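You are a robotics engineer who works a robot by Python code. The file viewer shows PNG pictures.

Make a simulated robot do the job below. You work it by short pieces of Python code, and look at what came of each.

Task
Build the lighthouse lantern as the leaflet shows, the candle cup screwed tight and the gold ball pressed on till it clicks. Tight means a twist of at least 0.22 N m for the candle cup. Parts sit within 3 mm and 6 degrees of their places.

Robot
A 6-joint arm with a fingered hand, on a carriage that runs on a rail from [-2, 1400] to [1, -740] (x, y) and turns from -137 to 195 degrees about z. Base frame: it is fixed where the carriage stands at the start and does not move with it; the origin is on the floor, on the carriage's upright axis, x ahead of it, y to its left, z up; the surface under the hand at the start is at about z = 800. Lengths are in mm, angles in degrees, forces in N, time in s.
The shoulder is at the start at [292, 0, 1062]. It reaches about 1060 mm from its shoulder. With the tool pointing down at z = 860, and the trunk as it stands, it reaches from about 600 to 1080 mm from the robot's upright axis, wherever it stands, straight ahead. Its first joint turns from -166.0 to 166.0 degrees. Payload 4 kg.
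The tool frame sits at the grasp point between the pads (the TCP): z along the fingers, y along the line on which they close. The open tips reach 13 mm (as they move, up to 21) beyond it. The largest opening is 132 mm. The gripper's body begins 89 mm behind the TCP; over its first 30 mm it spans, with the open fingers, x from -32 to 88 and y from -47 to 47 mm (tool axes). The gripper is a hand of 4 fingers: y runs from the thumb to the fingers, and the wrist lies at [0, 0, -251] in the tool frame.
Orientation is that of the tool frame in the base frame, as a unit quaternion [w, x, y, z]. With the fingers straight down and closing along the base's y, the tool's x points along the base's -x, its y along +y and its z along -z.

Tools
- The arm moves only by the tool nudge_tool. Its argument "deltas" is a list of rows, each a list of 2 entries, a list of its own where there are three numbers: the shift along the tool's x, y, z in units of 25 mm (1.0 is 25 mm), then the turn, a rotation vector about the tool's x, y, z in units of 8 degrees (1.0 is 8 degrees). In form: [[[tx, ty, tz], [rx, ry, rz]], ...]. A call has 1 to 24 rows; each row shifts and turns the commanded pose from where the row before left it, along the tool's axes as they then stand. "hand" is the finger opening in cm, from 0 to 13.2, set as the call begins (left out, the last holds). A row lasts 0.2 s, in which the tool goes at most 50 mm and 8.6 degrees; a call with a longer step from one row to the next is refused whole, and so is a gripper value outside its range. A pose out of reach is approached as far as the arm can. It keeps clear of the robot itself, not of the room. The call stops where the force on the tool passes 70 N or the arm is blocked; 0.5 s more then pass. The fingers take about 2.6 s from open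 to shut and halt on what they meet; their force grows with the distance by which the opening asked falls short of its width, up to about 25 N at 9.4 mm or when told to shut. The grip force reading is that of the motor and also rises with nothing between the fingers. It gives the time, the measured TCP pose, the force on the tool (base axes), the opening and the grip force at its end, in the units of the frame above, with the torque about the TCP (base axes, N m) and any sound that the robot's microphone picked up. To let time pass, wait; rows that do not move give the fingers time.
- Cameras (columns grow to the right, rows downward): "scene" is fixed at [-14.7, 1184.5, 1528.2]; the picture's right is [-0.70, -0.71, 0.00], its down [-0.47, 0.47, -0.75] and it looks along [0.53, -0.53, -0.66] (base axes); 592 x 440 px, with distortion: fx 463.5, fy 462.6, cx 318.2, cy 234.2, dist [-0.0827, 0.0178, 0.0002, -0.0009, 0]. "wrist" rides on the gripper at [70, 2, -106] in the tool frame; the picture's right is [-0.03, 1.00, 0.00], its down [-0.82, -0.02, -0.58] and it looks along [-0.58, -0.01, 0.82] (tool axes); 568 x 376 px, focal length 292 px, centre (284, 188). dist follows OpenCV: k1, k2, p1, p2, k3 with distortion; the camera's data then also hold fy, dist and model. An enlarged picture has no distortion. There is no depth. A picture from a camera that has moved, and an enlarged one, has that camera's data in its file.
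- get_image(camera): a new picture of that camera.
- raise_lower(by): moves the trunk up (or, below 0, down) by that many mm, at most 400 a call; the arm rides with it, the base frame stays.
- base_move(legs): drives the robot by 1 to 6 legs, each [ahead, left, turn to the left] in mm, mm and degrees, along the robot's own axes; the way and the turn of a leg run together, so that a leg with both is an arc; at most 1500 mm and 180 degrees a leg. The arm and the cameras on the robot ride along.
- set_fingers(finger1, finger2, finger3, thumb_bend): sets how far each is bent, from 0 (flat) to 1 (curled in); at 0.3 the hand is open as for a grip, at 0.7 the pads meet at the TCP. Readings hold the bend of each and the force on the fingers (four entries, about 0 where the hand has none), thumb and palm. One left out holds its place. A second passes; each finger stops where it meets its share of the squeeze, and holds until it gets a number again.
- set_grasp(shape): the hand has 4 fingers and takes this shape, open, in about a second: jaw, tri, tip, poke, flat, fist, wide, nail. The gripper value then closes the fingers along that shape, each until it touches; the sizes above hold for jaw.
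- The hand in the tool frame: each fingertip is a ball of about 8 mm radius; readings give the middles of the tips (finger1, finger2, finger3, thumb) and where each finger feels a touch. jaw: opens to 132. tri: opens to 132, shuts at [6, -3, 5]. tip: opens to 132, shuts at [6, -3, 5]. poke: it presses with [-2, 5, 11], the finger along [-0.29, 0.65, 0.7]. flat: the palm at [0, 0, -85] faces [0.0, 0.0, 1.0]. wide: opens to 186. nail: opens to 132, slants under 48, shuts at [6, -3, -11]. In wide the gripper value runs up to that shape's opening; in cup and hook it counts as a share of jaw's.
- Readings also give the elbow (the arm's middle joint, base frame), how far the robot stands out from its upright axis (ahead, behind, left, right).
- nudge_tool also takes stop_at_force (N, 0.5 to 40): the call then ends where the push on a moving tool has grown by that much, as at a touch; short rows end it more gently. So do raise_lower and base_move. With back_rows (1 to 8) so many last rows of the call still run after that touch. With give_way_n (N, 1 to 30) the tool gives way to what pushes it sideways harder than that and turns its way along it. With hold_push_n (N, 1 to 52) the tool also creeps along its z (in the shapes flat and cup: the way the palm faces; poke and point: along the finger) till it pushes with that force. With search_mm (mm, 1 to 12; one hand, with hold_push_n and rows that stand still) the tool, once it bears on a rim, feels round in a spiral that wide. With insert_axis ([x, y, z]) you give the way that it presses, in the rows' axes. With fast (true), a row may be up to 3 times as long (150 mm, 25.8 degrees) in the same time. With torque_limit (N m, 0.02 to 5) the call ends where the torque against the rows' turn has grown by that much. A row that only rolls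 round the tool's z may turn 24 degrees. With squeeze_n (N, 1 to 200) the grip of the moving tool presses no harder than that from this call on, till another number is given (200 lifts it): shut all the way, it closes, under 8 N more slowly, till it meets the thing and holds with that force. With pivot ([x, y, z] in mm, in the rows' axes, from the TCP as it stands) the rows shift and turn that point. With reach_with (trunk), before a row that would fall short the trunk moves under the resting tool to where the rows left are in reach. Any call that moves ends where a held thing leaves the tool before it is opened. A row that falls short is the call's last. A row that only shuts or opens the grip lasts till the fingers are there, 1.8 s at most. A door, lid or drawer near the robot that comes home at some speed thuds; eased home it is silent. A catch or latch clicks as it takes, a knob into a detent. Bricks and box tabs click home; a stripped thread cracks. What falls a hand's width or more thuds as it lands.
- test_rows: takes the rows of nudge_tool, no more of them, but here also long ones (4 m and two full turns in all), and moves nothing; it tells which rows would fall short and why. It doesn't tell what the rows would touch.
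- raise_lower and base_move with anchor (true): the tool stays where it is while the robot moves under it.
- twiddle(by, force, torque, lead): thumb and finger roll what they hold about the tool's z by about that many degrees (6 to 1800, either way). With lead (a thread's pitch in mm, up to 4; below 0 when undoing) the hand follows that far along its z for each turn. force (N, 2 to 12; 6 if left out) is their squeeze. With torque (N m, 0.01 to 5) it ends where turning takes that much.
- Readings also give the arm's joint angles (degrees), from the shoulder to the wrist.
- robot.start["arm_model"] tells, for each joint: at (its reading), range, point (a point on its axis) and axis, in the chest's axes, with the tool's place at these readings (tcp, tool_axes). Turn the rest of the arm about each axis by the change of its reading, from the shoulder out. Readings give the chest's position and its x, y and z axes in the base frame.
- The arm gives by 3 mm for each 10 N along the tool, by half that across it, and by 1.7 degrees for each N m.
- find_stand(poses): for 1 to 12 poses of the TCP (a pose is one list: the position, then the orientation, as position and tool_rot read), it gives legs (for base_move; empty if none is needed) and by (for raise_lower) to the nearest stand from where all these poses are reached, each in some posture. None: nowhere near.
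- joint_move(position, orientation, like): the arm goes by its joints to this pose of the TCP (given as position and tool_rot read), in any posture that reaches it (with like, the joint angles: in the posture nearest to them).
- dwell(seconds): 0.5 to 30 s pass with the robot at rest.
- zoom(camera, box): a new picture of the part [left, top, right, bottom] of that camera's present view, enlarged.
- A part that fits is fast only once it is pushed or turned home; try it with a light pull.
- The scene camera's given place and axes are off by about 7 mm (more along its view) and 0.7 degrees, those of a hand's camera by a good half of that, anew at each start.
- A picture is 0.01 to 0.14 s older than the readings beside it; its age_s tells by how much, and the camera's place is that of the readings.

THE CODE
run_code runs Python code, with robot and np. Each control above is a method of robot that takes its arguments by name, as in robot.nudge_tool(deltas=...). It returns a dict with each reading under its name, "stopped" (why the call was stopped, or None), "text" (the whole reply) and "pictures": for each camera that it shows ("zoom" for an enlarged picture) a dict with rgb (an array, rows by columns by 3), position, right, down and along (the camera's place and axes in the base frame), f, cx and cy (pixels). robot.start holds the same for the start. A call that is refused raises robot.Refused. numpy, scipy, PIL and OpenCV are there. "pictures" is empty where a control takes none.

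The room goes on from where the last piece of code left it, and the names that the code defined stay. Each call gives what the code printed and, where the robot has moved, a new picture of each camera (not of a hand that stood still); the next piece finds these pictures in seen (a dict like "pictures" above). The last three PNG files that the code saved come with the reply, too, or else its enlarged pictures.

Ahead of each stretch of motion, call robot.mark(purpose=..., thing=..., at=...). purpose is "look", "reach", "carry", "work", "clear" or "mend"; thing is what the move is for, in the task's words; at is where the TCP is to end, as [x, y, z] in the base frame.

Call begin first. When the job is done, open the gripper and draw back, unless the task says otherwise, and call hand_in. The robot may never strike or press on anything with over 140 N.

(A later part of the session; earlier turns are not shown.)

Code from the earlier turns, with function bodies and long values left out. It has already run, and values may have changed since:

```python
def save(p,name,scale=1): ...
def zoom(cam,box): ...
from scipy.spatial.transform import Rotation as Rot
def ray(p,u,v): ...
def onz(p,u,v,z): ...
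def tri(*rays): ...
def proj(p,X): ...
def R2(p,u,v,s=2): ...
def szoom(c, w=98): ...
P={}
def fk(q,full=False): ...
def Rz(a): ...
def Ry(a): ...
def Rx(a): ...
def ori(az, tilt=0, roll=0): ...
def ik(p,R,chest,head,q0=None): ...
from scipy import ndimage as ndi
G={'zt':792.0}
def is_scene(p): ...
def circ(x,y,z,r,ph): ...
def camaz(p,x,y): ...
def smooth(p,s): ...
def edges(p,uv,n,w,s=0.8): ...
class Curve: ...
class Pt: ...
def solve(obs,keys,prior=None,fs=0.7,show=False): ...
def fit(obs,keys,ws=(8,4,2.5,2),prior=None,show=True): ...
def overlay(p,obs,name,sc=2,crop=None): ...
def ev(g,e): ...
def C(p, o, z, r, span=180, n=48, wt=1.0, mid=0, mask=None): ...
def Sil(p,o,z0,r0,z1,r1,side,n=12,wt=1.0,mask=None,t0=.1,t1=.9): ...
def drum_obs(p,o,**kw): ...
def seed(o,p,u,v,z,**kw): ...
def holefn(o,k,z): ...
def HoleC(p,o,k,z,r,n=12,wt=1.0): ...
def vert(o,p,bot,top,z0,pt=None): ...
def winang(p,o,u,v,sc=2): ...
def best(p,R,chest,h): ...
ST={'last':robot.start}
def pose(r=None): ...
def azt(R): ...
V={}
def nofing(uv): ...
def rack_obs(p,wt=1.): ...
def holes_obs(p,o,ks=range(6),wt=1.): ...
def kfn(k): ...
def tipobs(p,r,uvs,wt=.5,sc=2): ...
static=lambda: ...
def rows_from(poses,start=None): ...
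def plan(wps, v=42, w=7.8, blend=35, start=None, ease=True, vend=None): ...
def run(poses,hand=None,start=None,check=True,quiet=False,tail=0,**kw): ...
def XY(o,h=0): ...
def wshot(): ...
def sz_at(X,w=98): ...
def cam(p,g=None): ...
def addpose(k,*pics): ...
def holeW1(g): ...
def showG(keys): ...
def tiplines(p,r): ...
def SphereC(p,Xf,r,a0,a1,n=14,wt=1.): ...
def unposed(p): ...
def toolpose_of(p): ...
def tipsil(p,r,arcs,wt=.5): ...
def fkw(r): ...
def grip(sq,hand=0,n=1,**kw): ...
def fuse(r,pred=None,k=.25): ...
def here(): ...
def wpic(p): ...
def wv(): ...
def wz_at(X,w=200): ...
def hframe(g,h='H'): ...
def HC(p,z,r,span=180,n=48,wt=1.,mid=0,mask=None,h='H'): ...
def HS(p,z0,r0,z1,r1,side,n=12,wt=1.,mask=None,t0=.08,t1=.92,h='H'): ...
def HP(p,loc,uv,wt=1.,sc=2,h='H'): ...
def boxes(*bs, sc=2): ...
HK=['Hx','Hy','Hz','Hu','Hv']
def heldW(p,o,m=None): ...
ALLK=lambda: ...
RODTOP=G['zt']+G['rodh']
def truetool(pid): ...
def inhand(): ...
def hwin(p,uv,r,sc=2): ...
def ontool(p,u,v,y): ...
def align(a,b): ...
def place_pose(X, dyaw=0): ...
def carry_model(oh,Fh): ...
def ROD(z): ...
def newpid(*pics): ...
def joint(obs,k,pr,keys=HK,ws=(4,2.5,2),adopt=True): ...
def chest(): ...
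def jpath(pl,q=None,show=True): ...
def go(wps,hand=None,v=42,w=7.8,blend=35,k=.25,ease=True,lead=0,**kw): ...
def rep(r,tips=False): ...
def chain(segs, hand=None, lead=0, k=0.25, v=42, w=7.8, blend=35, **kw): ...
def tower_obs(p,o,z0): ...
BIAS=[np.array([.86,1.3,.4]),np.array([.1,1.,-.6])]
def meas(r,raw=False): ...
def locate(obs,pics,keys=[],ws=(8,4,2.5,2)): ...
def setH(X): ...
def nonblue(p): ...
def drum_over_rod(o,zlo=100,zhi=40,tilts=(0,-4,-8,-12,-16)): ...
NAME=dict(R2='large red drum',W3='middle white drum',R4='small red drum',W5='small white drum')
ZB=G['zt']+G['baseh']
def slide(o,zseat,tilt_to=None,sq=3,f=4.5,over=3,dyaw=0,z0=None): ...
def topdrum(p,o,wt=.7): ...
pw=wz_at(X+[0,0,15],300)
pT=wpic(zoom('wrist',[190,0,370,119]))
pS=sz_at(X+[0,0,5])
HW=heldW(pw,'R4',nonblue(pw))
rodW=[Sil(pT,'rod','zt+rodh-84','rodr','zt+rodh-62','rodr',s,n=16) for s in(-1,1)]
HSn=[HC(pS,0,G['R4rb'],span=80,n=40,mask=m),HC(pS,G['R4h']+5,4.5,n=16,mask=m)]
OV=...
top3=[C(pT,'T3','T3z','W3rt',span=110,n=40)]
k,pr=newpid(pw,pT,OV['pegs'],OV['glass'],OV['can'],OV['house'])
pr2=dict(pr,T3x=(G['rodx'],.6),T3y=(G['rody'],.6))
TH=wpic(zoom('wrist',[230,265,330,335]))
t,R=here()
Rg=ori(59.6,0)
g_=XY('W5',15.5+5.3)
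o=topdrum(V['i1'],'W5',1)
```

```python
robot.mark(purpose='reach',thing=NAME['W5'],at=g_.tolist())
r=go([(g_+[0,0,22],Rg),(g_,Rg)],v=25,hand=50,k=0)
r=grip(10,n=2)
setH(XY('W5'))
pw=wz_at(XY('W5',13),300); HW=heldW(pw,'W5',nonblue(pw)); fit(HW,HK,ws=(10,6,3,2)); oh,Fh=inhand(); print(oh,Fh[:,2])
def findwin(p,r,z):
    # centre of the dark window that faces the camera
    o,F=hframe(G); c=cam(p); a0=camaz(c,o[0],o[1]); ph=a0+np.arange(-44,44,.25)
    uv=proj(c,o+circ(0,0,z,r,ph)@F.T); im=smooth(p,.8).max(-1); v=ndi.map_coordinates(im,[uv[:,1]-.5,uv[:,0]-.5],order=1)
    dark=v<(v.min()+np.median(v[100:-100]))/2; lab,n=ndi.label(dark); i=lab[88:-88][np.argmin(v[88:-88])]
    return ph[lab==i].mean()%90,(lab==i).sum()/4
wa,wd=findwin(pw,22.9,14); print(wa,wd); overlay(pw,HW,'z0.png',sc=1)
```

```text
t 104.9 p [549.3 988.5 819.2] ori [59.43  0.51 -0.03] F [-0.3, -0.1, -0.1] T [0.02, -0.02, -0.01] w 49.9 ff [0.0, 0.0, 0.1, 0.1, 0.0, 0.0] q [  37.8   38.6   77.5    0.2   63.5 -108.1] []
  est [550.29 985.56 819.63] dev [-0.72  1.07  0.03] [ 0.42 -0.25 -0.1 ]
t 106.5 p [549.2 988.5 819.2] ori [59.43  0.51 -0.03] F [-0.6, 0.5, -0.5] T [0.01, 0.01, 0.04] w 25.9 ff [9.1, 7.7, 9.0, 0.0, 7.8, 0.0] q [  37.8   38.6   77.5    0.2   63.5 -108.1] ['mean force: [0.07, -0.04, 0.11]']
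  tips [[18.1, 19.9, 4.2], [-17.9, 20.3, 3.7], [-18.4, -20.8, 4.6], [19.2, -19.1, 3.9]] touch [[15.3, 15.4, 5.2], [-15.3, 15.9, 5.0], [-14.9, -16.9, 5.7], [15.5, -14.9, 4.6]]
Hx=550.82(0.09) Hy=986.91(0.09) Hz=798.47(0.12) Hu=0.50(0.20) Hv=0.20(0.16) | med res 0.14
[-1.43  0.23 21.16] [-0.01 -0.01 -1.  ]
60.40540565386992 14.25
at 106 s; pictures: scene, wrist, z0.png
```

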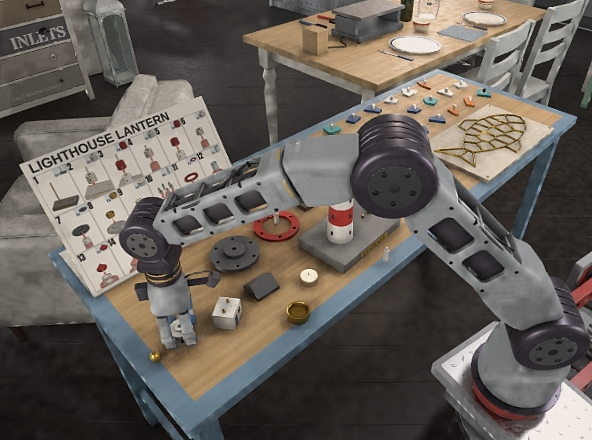

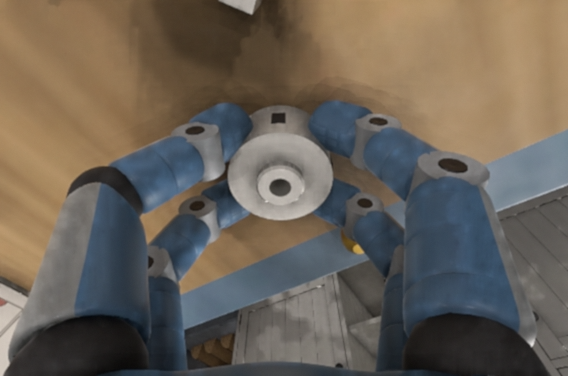

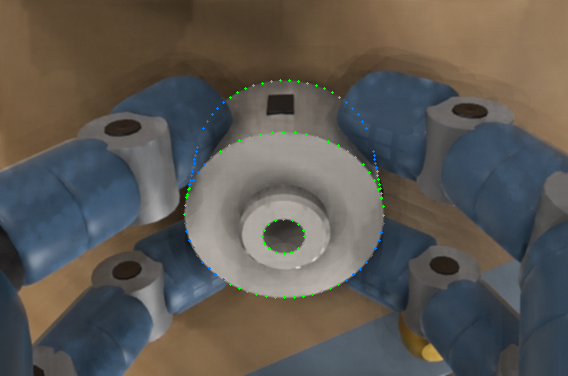

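```python
def fuse(r,pred=None,k=.25):
    m,Rm=meas(r)
    if pred is None: ST['est']=(m,Rm); return
    p,R=pred; dr=Rot.from_matrix(Rm@R.T).as_rotvec(); ST['dev']=(m-p,np.degrees(dr))
    ST['est']=(p+k*(m-p),Rot.from_rotvec(.25*dr).as_matrix()@R)
t0,R_=here(); tp=place_pose(ROD(RODTOP+7),3.7-wa)
robot.mark(purpose='carry',thing=NAME['W5'],at=ROD(G['zt']+211).tolist())
r=go([(t0+[0,0,70],R_),(tp[0]+[8,100,12],tp[1]),tp],blend=45,k=0.7)
carry_model(oh,Fh)
X,F=hframe(G); pw=wz_at(X+[0,0,13],300); pT=wpic(zoom('wrist',[190,0,370,119])); pS=sz_at(X+[0,0,0])
HW=heldW(pw,'W5',nonblue(pw)); fit(HW,HK,ws=(6,3,2))
G.update(T4x=G['rodx'],T4y=G['rody'],T4z=G['T3z']+G['R4h'])
G.update(T1x=G['rodx'],T1y=G['rody'])
tops=[C(pT,'T4','T4z','R4rt',span=75,n=30),C(pT,'T4','T4z-R4h','R4rb',span=60,n=20),C(pT,'T3','T3z-W3h','W3rb',span=60,n=20),C(pT,'T1','zt+baseh','W1rb',span=55,n=20)]
m=nonblue(pS); HSn=[HC(pS,0,G['W5rb'],span=80,n=40,mask=m)]+[HS(pS,0,G['W5rb'],G['W5h'],G['W5rt'],1,mask=m)]
k,pr=newpid(pw,pT); pr2=dict(pr,**{f'T{i}{c}':(G['rod'+c],.45) for i in(1,3,4) for c in'xy'})
fit(HW+HSn+tops,HK+list(pr2),ws=(6,4,2.5,2),prior=pr2); ST['est']=truetool(k)
BIAS.append(meas(ST['last'],True)[0]-ST['est'][0]); print('bias',BIAS[-1],'off rod',hframe(G)[0]-ROD(RODTOP))
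overlay(pT,tops,'z0.png'); overlay(pS,HSn,'z1.png')
```

```text
t 110.0 p [ 514.5  585.7 1075.5] ori [ 2.98  0.34 -0.01] F [-0.6, -0.2, 0.1] T [-0.01, -0.01, 0.01] w 25.4 ff [9.5, 8.0, 10.0, 0.0, 8.6, 0.0] q [ 75.7   4.9  89.    0.   85.6 -89.3] []
  est [ 515.53  583.01 1076.12] dev [-3.19  1.87 -1.02] [0.33 0.07 0.02]
Hx=517.02(0.09) Hy=583.13(0.11) Hz=1054.93(0.12) Hu=0.61(0.12) Hv=0.53(0.24) | med res 0.15
Hx=516.87(0.23) Hy=583.90(0.27) Hz=1055.89(0.23) Hu=0.59(0.14) Hv=0.17(0.24) v13_0=-0.19(0.32) v13_1=0.20(0.42) v13_2=0.91(0.24) v13_3=0.23(0.09) v13_4=-0.02(0.07) v13_5=0.00(0.12) T1x=519.85(0.31) T1y=581.62(0.31) T3x=519.85(0.22) T3y=581.92(0.22) T4x=519.33(0.19) T4y=582.42(0.22) | med res 0.15
bias [-0.97  1.58 -1.72] off rod [-2.47  2.01  7.2 ]
at 110 s; pictures: scene, wrist, z0.png, z1.png
```

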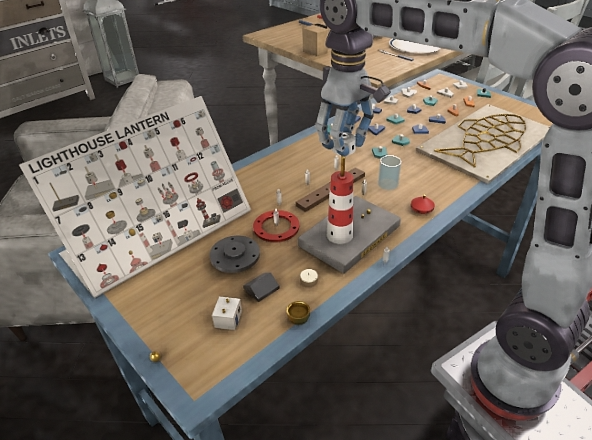

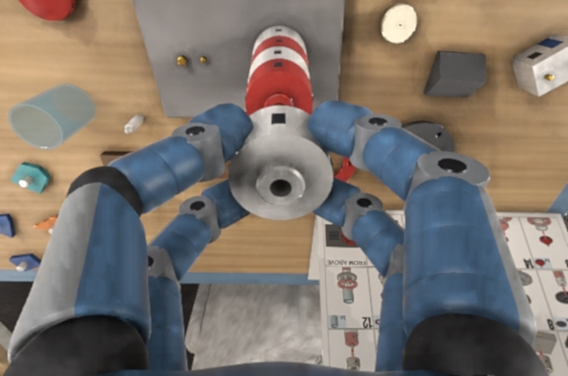

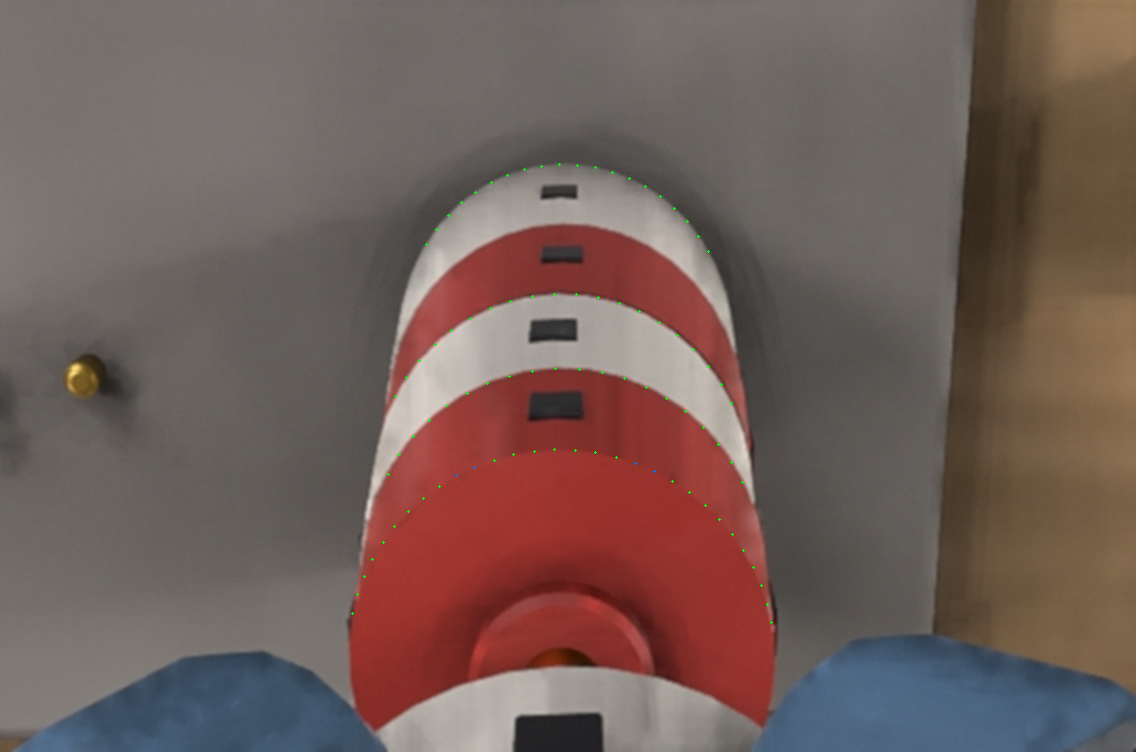

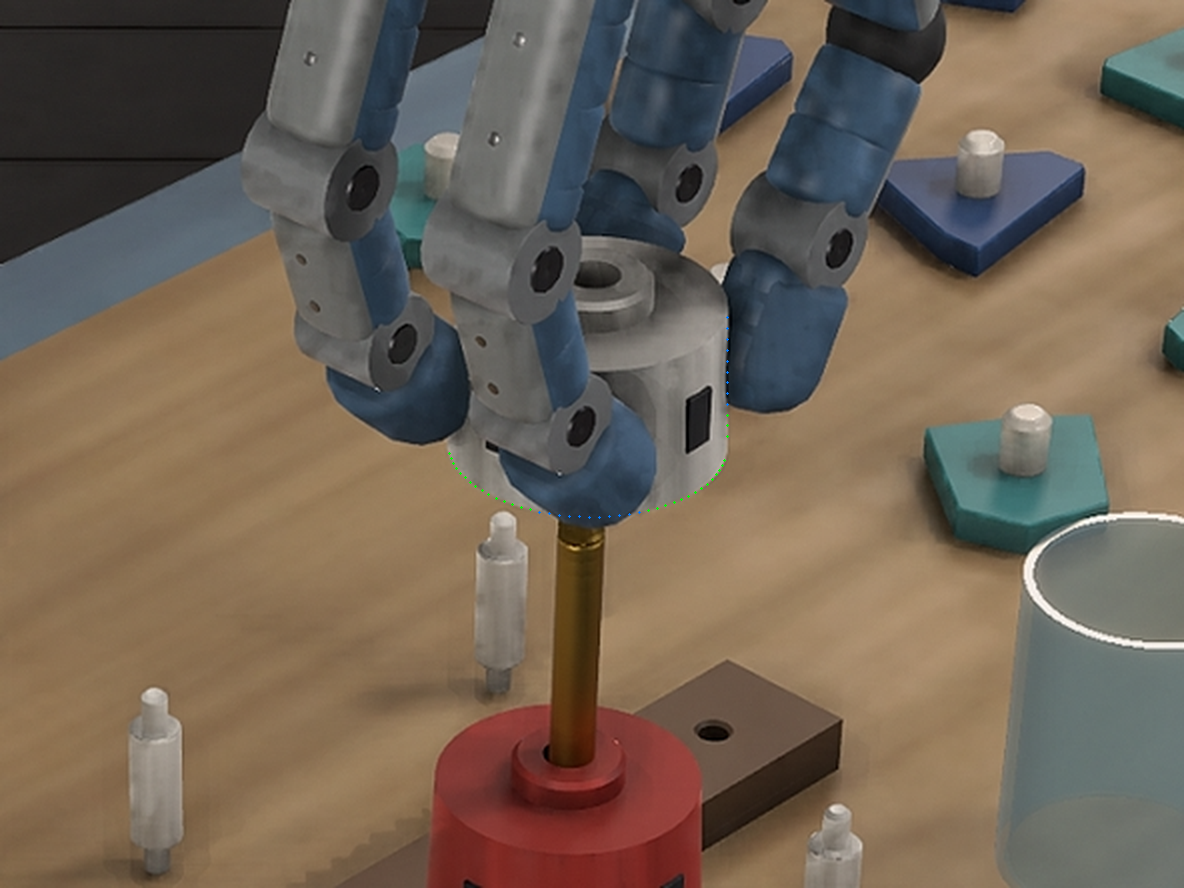

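```python
OV['cap']=wpic(zoom('wrist',[0,0,120,80])); OV['glass2']=wpic(zoom('wrist',[0,70,160,176])); OV['cap']['pid']=OV['glass2']['pid']=k
r=slide('W5',G['T4z'],None,sq=6,f=5,z0=RODTOP+3)
save(sz_at(ROD(1005)),'z0.png',1)
```

```text
expect z 1009.7327886209508
t 113.9 p [ 518.3  581.6 1007.3] ori [ 2.86  1.37 -0.26] F [-0.3, 0.1, 2.1] T [0.05, -0.06, 0.0] w 23.8 ff [6.0, 4.8, 5.0, 0.0, 3.5, 0.1] q [ 75.8   5.2  99.   -0.2  74.5 -89.4] ["stopped in row 10: the force on the tool changed by as much as was asked; the commanded pose now lies on the row's line, as far along as the tool got"]
  est [ 517.93  580.77 1007.62]
at 114 s; pictures: scene, wrist, z0.png
```

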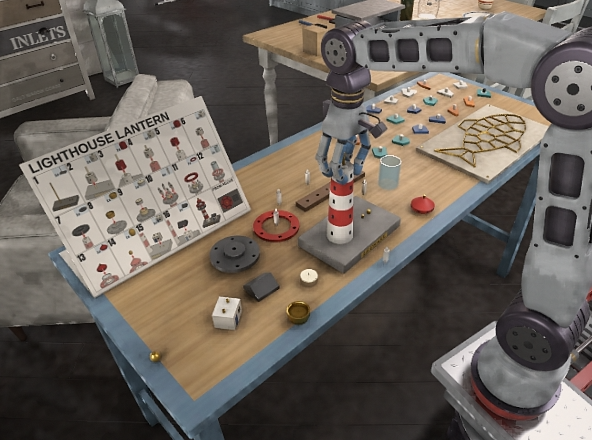

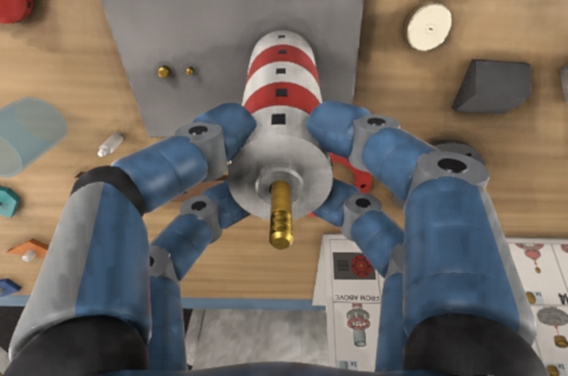

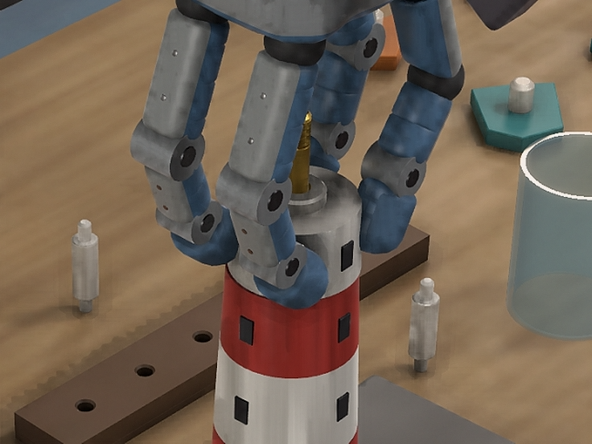

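```python
seed('pg1',P['F'],801,476,G['baseh'],r=3,h=9); seed('pg2',P['F'],873,420,G['baseh'],r=5,h=9)
def peg_obs(p,o,top=False):
    return [C(p,o,'zt+baseh',o+'r',span=70,n=10)]+[Sil(p,o,'zt+baseh',o+'r',f'zt+baseh+{o}h-1.5',o+'r',s,n=5) for s in(-1,1)]+[C(p,o,f'zt+baseh+{o}h-1.2',o+'r',span=60,mid=180,n=8)]
PG=sum([peg_obs(p,o) for p in(P['F'],OV['pegs']) for o in('pg1','pg2')],[])
overlay(OV['pegs'],PG,'z0.png')
G['canh']=17.; seed('can',P['E'],997,144,G['canh'])
CAN=[C(OV['can'],'can','zt+canh-.5','canr',n=36),C(P['E'],'can','zt+canh-.5','canr',span=90,mid=180,n=30),Pt(P['E'],lambda g:np.array([g['canx'],g['cany'],g['zt']+g['canh']]),(997,144),2)]
overlay(OV['can'],CAN,'z1.png'); save(OV['glass2'],'z2.png',2)
```

```text
at 114 s; pictures: z0.png, z1.png, z2.png
```

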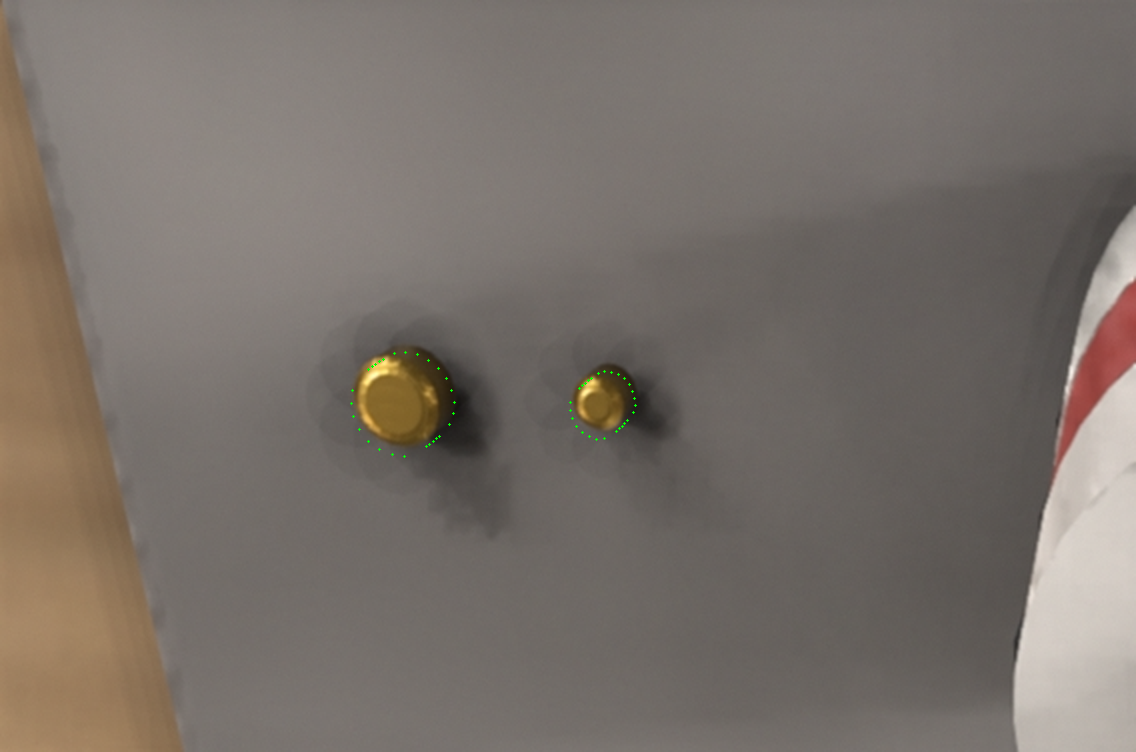

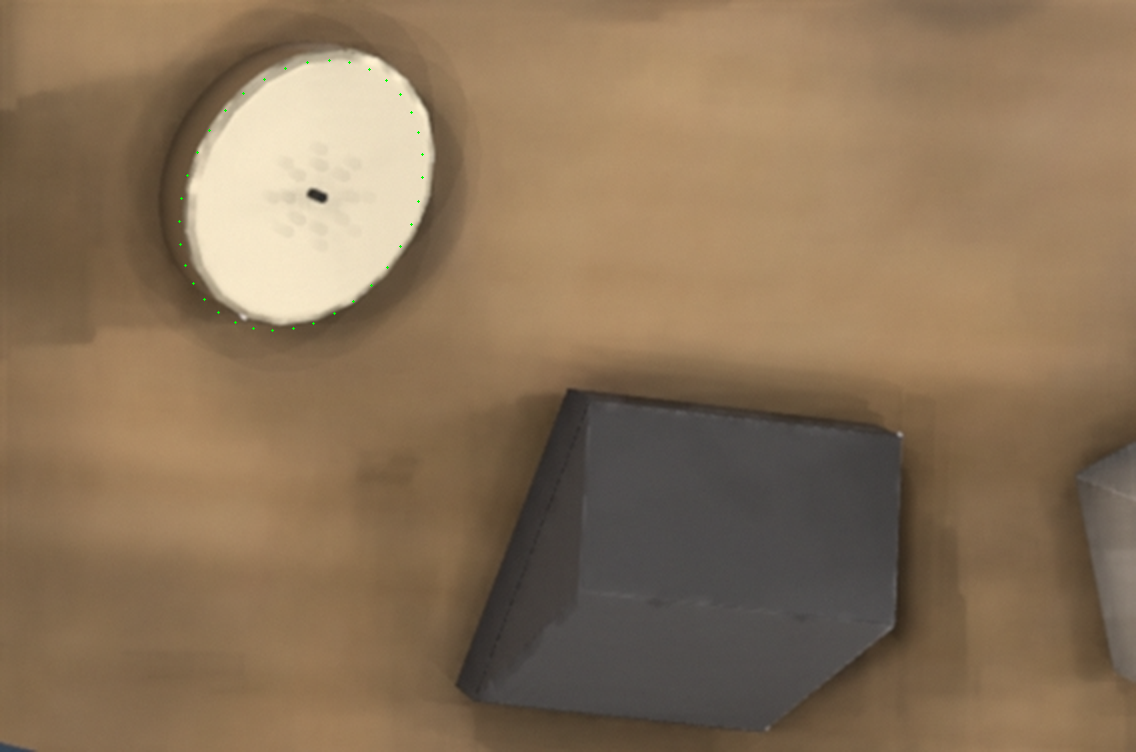

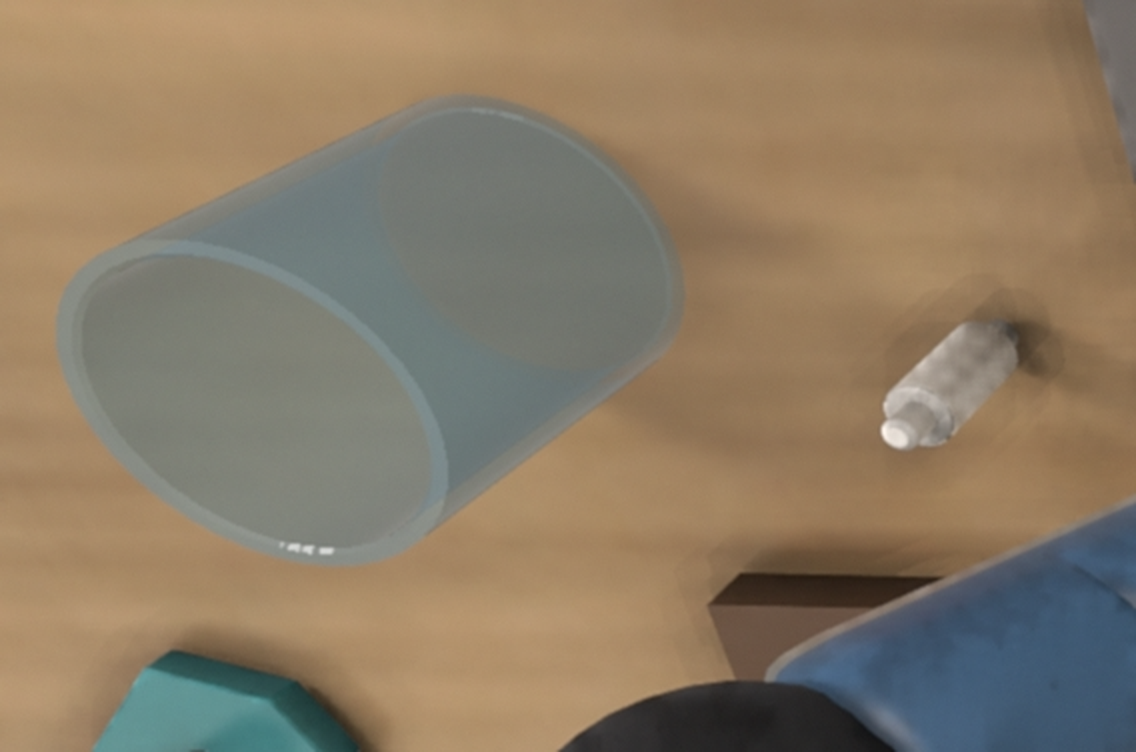

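```python
def boxpt(o,sx,sy,z):
    zc=compile(z,'','eval')
    def f(g):
        a=np.radians(g[o+'a']); l=sx*g[o+'L']/2; w=sy*g[o+'W']/2
        return np.array([g[o+'x']+l*np.cos(a)-w*np.sin(a),g[o+'y']+l*np.sin(a)+w*np.cos(a),eval(zc,{},g)])
    return f
# roof: long axis along +y (a=90): sx=+1 is +y end, sy=+1 is the -x side
G.update(rfx=541,rfy=800,rfa=88.5,rfL=55,rfW=51,rfe=9,rfh=27)
RF=[Pt(P['E'],boxpt('rf',1,1,'zt'),(397,467)),Pt(P['E'],boxpt('rf',1,1,'zt+rfe'),(394,432)),Pt(P['E'],boxpt('rf',-1,1,'zt+rfe'),(645,270)),Pt(P['E'],boxpt('rf',-1,1,'zt'),(648,302)),Pt(P['E'],boxpt('rf',1,-1,'zt+rfe'),(214,271)),Pt(P['E'],boxpt('rf',1,0,'zt+rfh'),(291,270)),Pt(P['E'],boxpt('rf',-1,0,'zt+rfh'),(543,111)),Pt(P['E'],boxpt('rf',-1,-1,'zt+rfe'),(465,115)),
 Pt(OV['can'],boxpt('rf',-1,1,'zt'),(568,388)),Pt(OV['can'],boxpt('rf',1,1,'zt+rfe'),(901,434)),Pt(OV['can'],boxpt('rf',1,0,'zt+rfh'),(894,627)),Pt(OV['can'],boxpt('rf',1,-1,'zt+rfe'),(768,730)),Pt(OV['can'],boxpt('rf',-1,-1,'zt'),(457,685))]
RFK=['rfx','rfy','rfa','rfL','rfW','rfe','rfh']
G.update(hox=525,hoy=897,hoa=127.7,hoL=48,hoW=42,hoh=37)
HO=[Pt(P['C'],boxpt('ho',1,-1,'zt+hoh'),(680,565)),Pt(P['C'],boxpt('ho',1,1,'zt+hoh'),(935,591)),Pt(P['C'],boxpt('ho',-1,1,'zt+hoh'),(1012,364)),Pt(P['C'],boxpt('ho',-1,-1,'zt+hoh'),(767,339)),Pt(P['C'],boxpt('ho',1,-1,'zt'),(714,709)),Pt(P['C'],boxpt('ho',-1,1,'zt'),(1037,513))]
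HOK=['hox','hoy','hoa','hoL','hoW','hoh']
solve(HO,HOK,show=True); solve(RF[:8],RFK,show=True)
seed('gl',P['H'],446,315,0,r=27.5,h=72,ri=25)
GL=[C(P['H'],'gl','zt','glr',span=75,n=24),C(P['H'],'gl','zt+glh','glr',span=100,n=30)]+[Sil(P['H'],'gl','zt','glr','zt+glh','glr',s) for s in(-1,1)]
fit(GL,['glx','gly','glr','glh'],ws=(10,6,3,2))
GLW=[C(OV['glass2'],'gl','zt','glr',span=75,n=24),C(OV['glass2'],'gl','zt+glh','glr',span=85,mid=180,n=30)]+[Sil(OV['glass2'],'gl','zt','glr','zt+glh','glr',s) for s in(-1,1)]
CAN[0]=C(OV['can'],'can','zt+canh-.5','canr',span=90,mid=180,n=30); CAN.append(C(OV['can'],'can','zt','canr',span=60,n=16))
pv={f'{k}_{i}':(0,(1.2 if i<3 else .25)/.7) for k in('v11','v13') for i in range(6)}
pv.update({f'T{i}{c}':(G['rod'+c],.45) for i in(1,3,4) for c in'xy'})
LK=['pg1x','pg1y','pg1r','pg1h','pg2x','pg2y','pg2r','pg2h','canx','cany','canh','canr','glx','gly','glr','glh']+RFK
fit(PG+CAN+RF+GL+GLW+tops+top3+rodW,LK+list(pv),ws=(7,4,2.5,2),prior=pv)
overlay(OV['pegs'],PG,'z0.png',sc=1); overlay(OV['can'],CAN+RF,'z1.png'); overlay(OV['glass2'],GLW,'z2.png',sc=1)
```

```text
hox=523.07(0.28) hoy=899.03(0.17) hoa=127.62(0.22) hoL=47.59(0.29) hoW=41.88(0.20) hoh=37.77(0.41) | med res 0.14
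rfx=540.78(0.26) rfy=799.46(0.18) rfa=88.27(0.21) rfL=55.48(0.22) rfW=51.39(0.36) rfe=8.59(0.40) rfh=29.12(0.40) | med res 0.23
glx=594.53(0.10) gly=307.26(0.13) glr=28.00(0.06) glh=74.84(0.12) | med res 0.08
pg1x=525.09(0.10) pg1y=496.57(0.11) pg1r=2.70(0.05) pg1h=9.47(0.24) pg2x=526.72(0.10) pg2y=472.71(0.13) pg2r=4.70(0.05) pg2h=9.44(0.25) canx=486.24(0.15) cany=713.09(0.13) canh=17.34(0.22) canr=18.86(0.05) glx=594.49(0.09) gly=307.34(0.12) glr=28.07(0.04) glh=74.99(0.10) rfx=540.64(0.19) rfy=799.65(0.17) rfa=88.40(0.17) rfL=55.40(0.19) rfW=51.47(0.22) rfe=8.83(0.33) rfh=29.47(0.33) v11_0=-1.32(0.56) v11_1=1.15(0.16) v11_2=0.03(0.31) v11_3=-0.06(0.03) v11_4=-0.24(0.09) v11_5=0.02(0.04) v13_0=-1.39(0.38) v13_1=1.95(0.33) v13_2=0.49(0.46) v13_3=-0.13(0.07) v13_4=-0.17(0.06) v13_5=-0.04(0.04) T1x=519.57(0.23) T1y=581.11(0.16) T3x=519.29(0.21) T3y=582.03(0.05) T4x=518.62(0.23) T4y=582.81(0.13) | med res 0.18
at 114 s; pictures: z0.png, z1.png, z2.png
```

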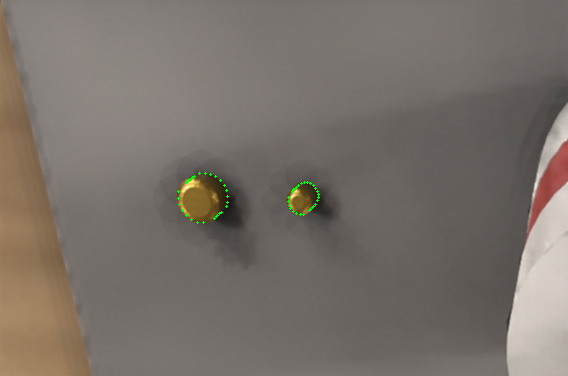

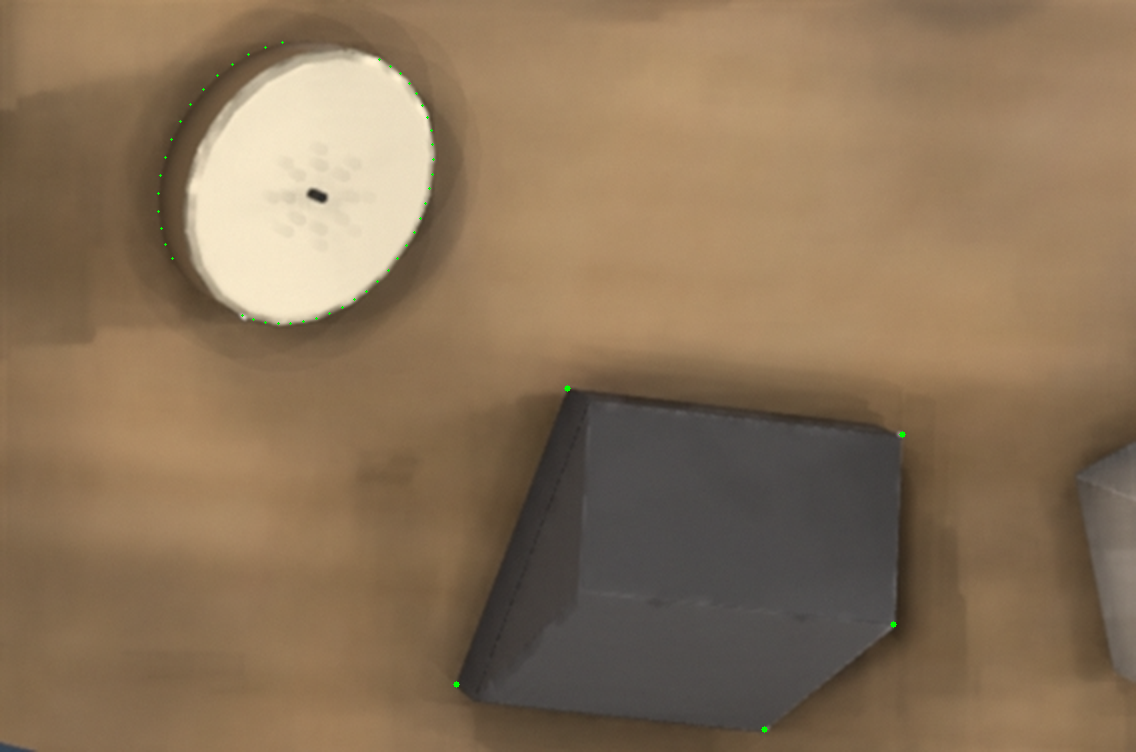

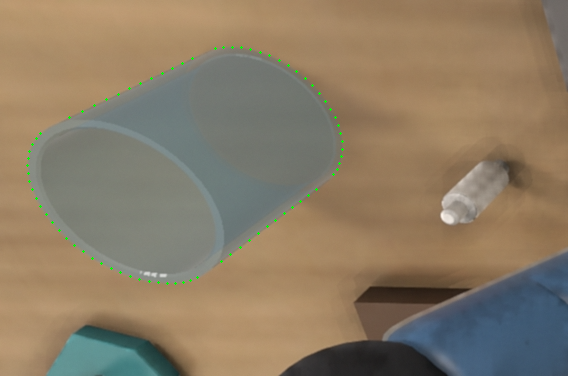

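```python
t,R=here(); Rg=ori(-50,0); g_=XY('gal',10.8+5.2)
r=chain([(dict(purpose='clear',thing=NAME['W5']),[(t+[0,0,72],R)]),(dict(purpose='reach',thing='gallery',at=g_,hand=124),[(np.array([575,660,1078.]),ori(-12,0)),(g_+[-5,-5,120],Rg),(g_+[0,0,50],Rg)])],hand=56,lead=3,k=0.8)
pw=wz_at(XY('gal',16),330)
G['rkr']=3.1
o=[C(pw,'gal','zt+galh','galr',n=72,mask=nonblue(pw)),C(pw,'gal','zt+galh+galbh','rhole',n=16)]+holes_obs(pw,'gal')
locate(o,[pw],ws=(12,8,4,2)); overlay(pw,o,'z0.png'); print(r['fingertips'])
```

```text
t 115.9 p [ 519.6  582.9 1063.7] ori [ 2.86  1.48 -0.27] F [0.5, 1.0, -0.7] T [0.0, 0.01, 0.0] w 55.7 ff [0.0, 0.1, 0.1, 0.1, 0.0, 0.0] q [ 75.6   4.9  90.9  -0.2  82.9 -89.3] []
t 118.6 p [654.7 780.7 865.2] ori [-50.21   0.26  -0.01] F [0.0, 0.6, -0.2] T [-0.01, -0.01, 0.05] w 123.5 ff [0.0, 0.0, 0.0, 0.1, 0.0, 0.0] q [ 58.4  34.6  77.5  -0.3  67.9 -18.9] []
  est [656.21 778.93 865.34] dev [-0.73 -1.81  0.64] [-0.26 -0.21 -0.18]
v14_0=0.29(0.30) v14_1=1.97(0.31) v14_2=0.29(0.18) v14_3=-0.14(0.11) v14_4=-0.14(0.10) v14_5=-0.09(0.05) | med res 0.16
  bias [-0.83 -0.36 -0.98] est [656.67 780.57 865.88] [-50.13   0.28   0.01]
[[17.7, 70.1, 4.9], [-17.9, 70.4, 4.5], [-18.3, -70.6, 5.0], [18.3, -70.1, 4.3]]
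at 119 s; pictures: scene, wrist, z0.png
```

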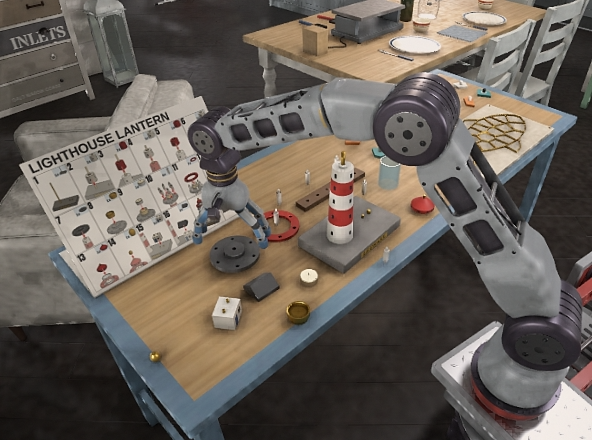

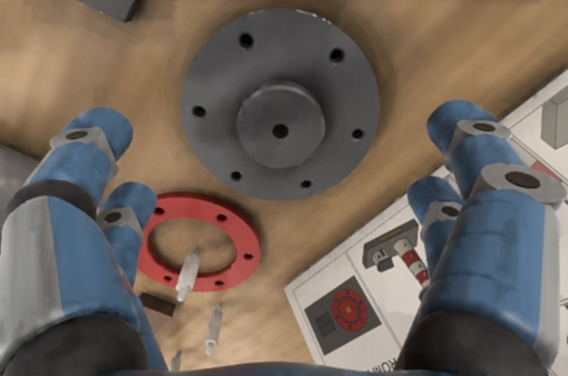

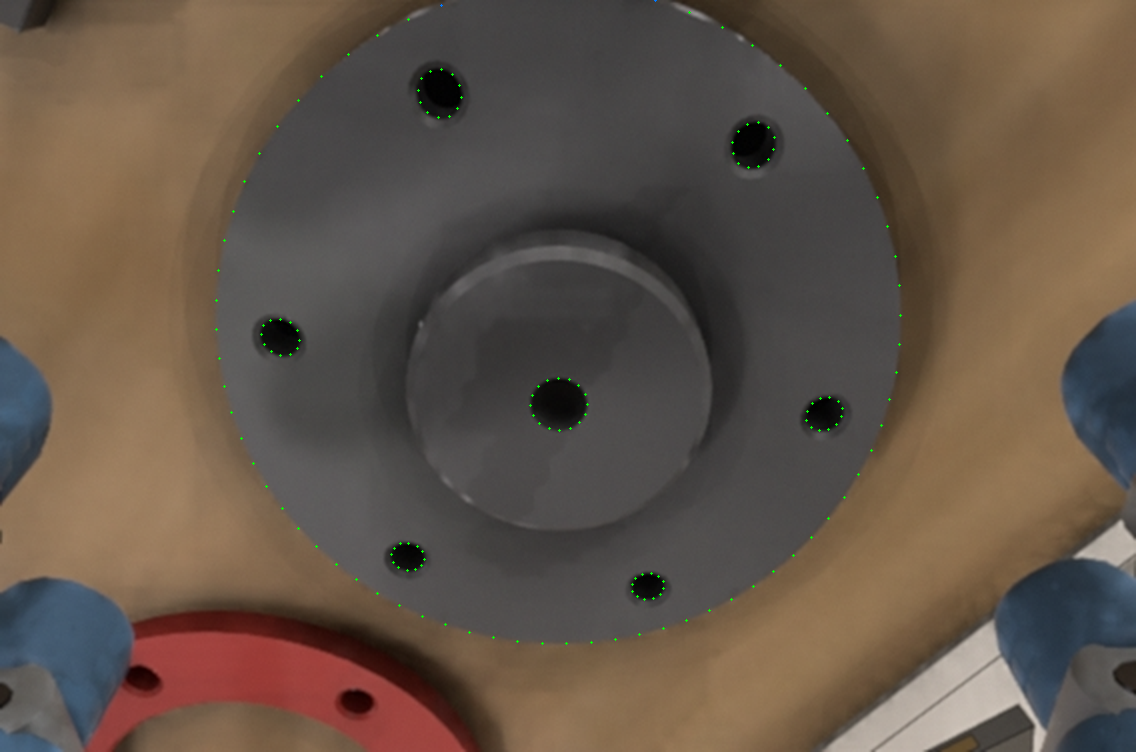

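```python
robot.mark(purpose='reach',thing='gallery',at=g_.tolist())
r=go([(g_+[0,0,25],Rg),(g_,Rg)],v=22,hand=119,k=0)
r=grip(12,n=2)
setH(XY('gal',G['galh'])); G['Ha']=G['gala']
def HHole(p,k,z,r,n=12,wt=1.,mask=None):
    def fn(g,c,t):
        o,F=hframe(g); a=np.radians(g['Ha']+60*k); return o+circ(g['Rh']*np.cos(a),g['Rh']*np.sin(a),z,r,t)@F.T
    return Curve(p,fn,np.linspace(0,360,n,endpoint=False),wt,mask)
def heldGal(p):
    m=nonblue(p); return [HC(p,0,56,n=90,mask=m),HC(p,10,4.5,n=16)]+[HHole(p,k,-1,3.1,mask=m) for k in range(6)]
pw=wz_at(XY('gal',16),400); HW=heldGal(pw); fit(HW,HK+['Ha']); oh,Fh=inhand(); print(oh,Fh[:,2]); overlay(pw,HW,'z0.png')
```

```text
t 119.8 p [656.7 780.4 812.7] ori [-50.21   0.26  -0.01] F [-0.7, 0.7, 1.2] T [0.01, -0.02, -0.01] w 117.7 ff [0.3, 0.2, 0.1, 0.1, 0.0, 0.0] q [ 58.5  37.1  81.2  -0.3  61.6 -19. ] []
  est [656.8  780.38 814.83] dev [ 0.49 -1.71 -1.15] [-0.25 -0.18 -0.19]
t 121.6 p [656.7 780.9 813.9] ori [-50.05  -0.     0.  ] F [-0.1, 0.5, 1.7] T [-0.05, -0.08, 0.0] w 100.0 ff [11.1, 10.9, 9.8, 0.0, 10.6, 0.1] q [ 58.7  37.1  81.1   0.1  61.7 -19.3] ['mean force: [0.18, 0.09, 0.71]']
  tips [[17.6, 58.5, 4.6], [-18.0, 56.7, 5.4], [-17.8, -58.2, 4.6], [19.1, -60.4, 5.3]] touch [[17.1, 52.8, 5.5], [-16.9, 52.7, 6.8], [-17.7, -53.7, 6.1], [17.8, -55.3, 2.7]]
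Hx=655.67(0.04) Hy=780.60(0.04) Hz=814.74(0.07) Hu=0.01(0.09) Hv=-0.05(0.09) Ha=150.04(0.06) | med res 0.20
[ 0.9  -0.72  0.09] [-0. -0. -1.]
at 122 s; pictures: scene, wrist, z0.png
```

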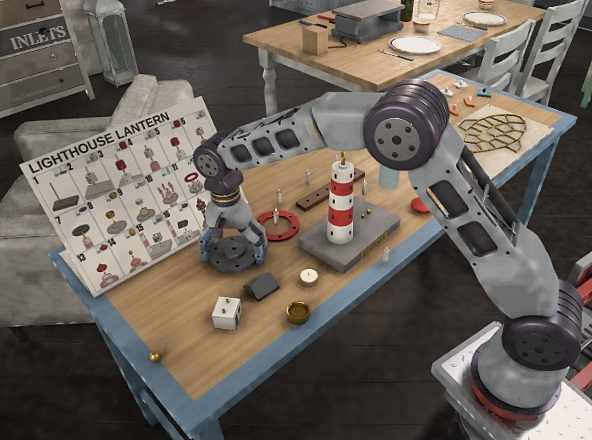

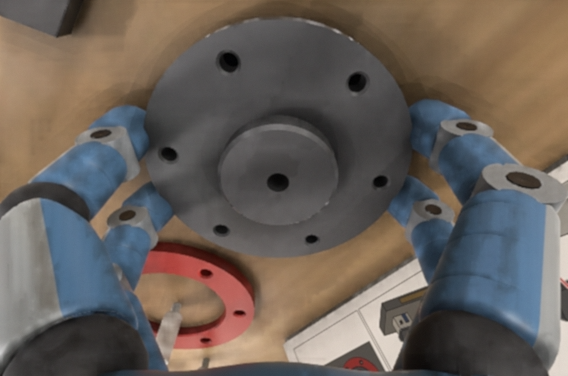

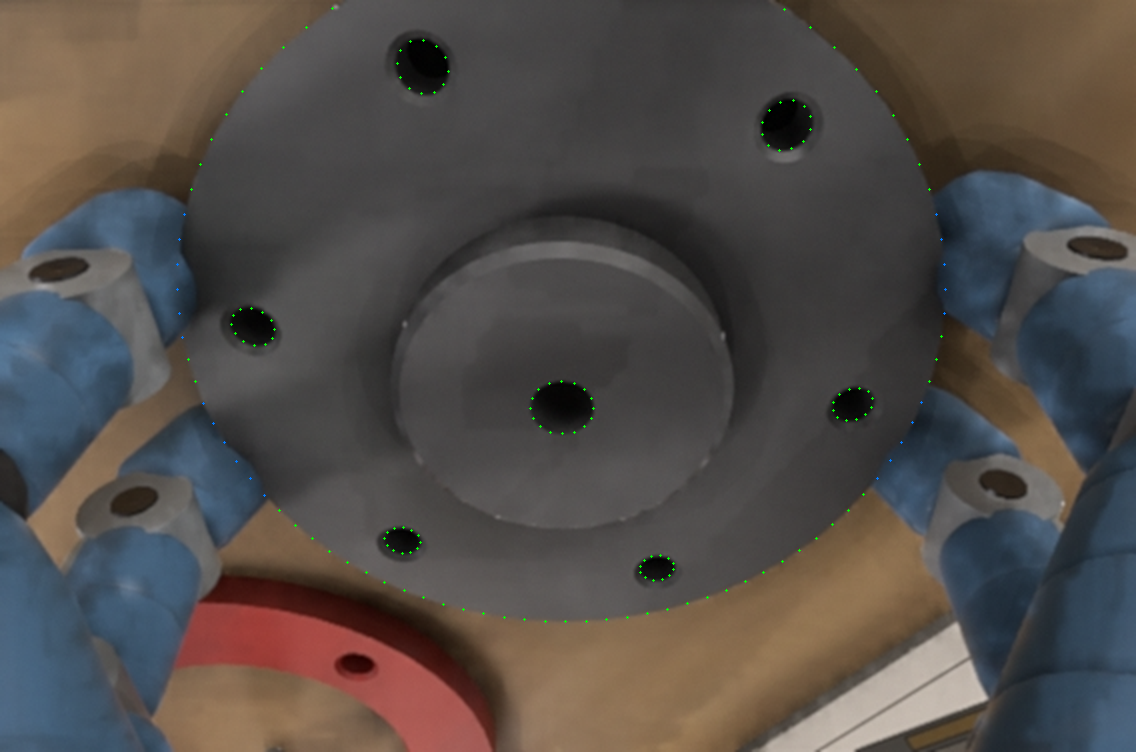

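```python
BYAW=3.87
dy=(90+BYAW-G['Ha'])%60+60; print(dy)
t0,R_=here(); tp=place_pose(ROD(RODTOP+7+15.8),dy)
robot.mark(purpose='carry',thing='gallery',at=ROD(1030).tolist())
r=go([(t0+[0,0,75],R_),(tp[0]+[72,105,8],Rz(-18)@tp[1]),tp],blend=45,k=0.7)
carry_model(oh,Fh); G['Ha']+=dy
X,F=hframe(G); pw=wz_at(X,480); pS=sz_at(X-[0,0,15]); pF=wv()
HW=heldGal(pw); fit(HW,HK+['Ha']); print(inhand())
m=nonblue(pS); HSn=[HC(pS,0,56,n=90,mask=m),HC(pS,-10,56,span=80,n=40,mask=m)]+[HHole(pS,k,-1,3.1,mask=m) for k in range(6)]
overlay(pS,HSn,'z1.png'); overlay(pF,peg_obs(pF,'pg1')+peg_obs(pF,'pg2')+[C(pF,'can','zt+canh-.5','canr'),C(pF,'gl','zt+glh','glr')],'z0.png')
```

```text
63.82847247699817
t 124.7 p [ 519.3  581.2 1070.8] ori [14.01 -0.1   0.13] F [-0.2, -0.1, -1.3] T [0.01, 0.02, 0.0] w 99.8 ff [10.9, 10.7, 10.2, 0.1, 10.9, 0.0] q [  76.     6.    88.6    0.1   85.7 -100.7] []
  est [ 520.19  580.54 1071.1 ] dev [ 0.21 -3.24 -0.68] [0.08 0.29 0.15]
Hx=519.65(0.04) Hy=579.45(0.04) Hz=1070.72(0.09) Hu=1.07(0.10) Hv=0.08(0.12) Ha=213.86(0.07) | med res 0.28
(array([ 0.78, -0.93,  0.38]), array([[-0.97, -0.24, -0.02],
       [-0.24,  0.97, -0.  ],
       [ 0.02,  0.  , -1.  ]]))
at 125 s; pictures: scene, wrist, z1.png, z0.png
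```

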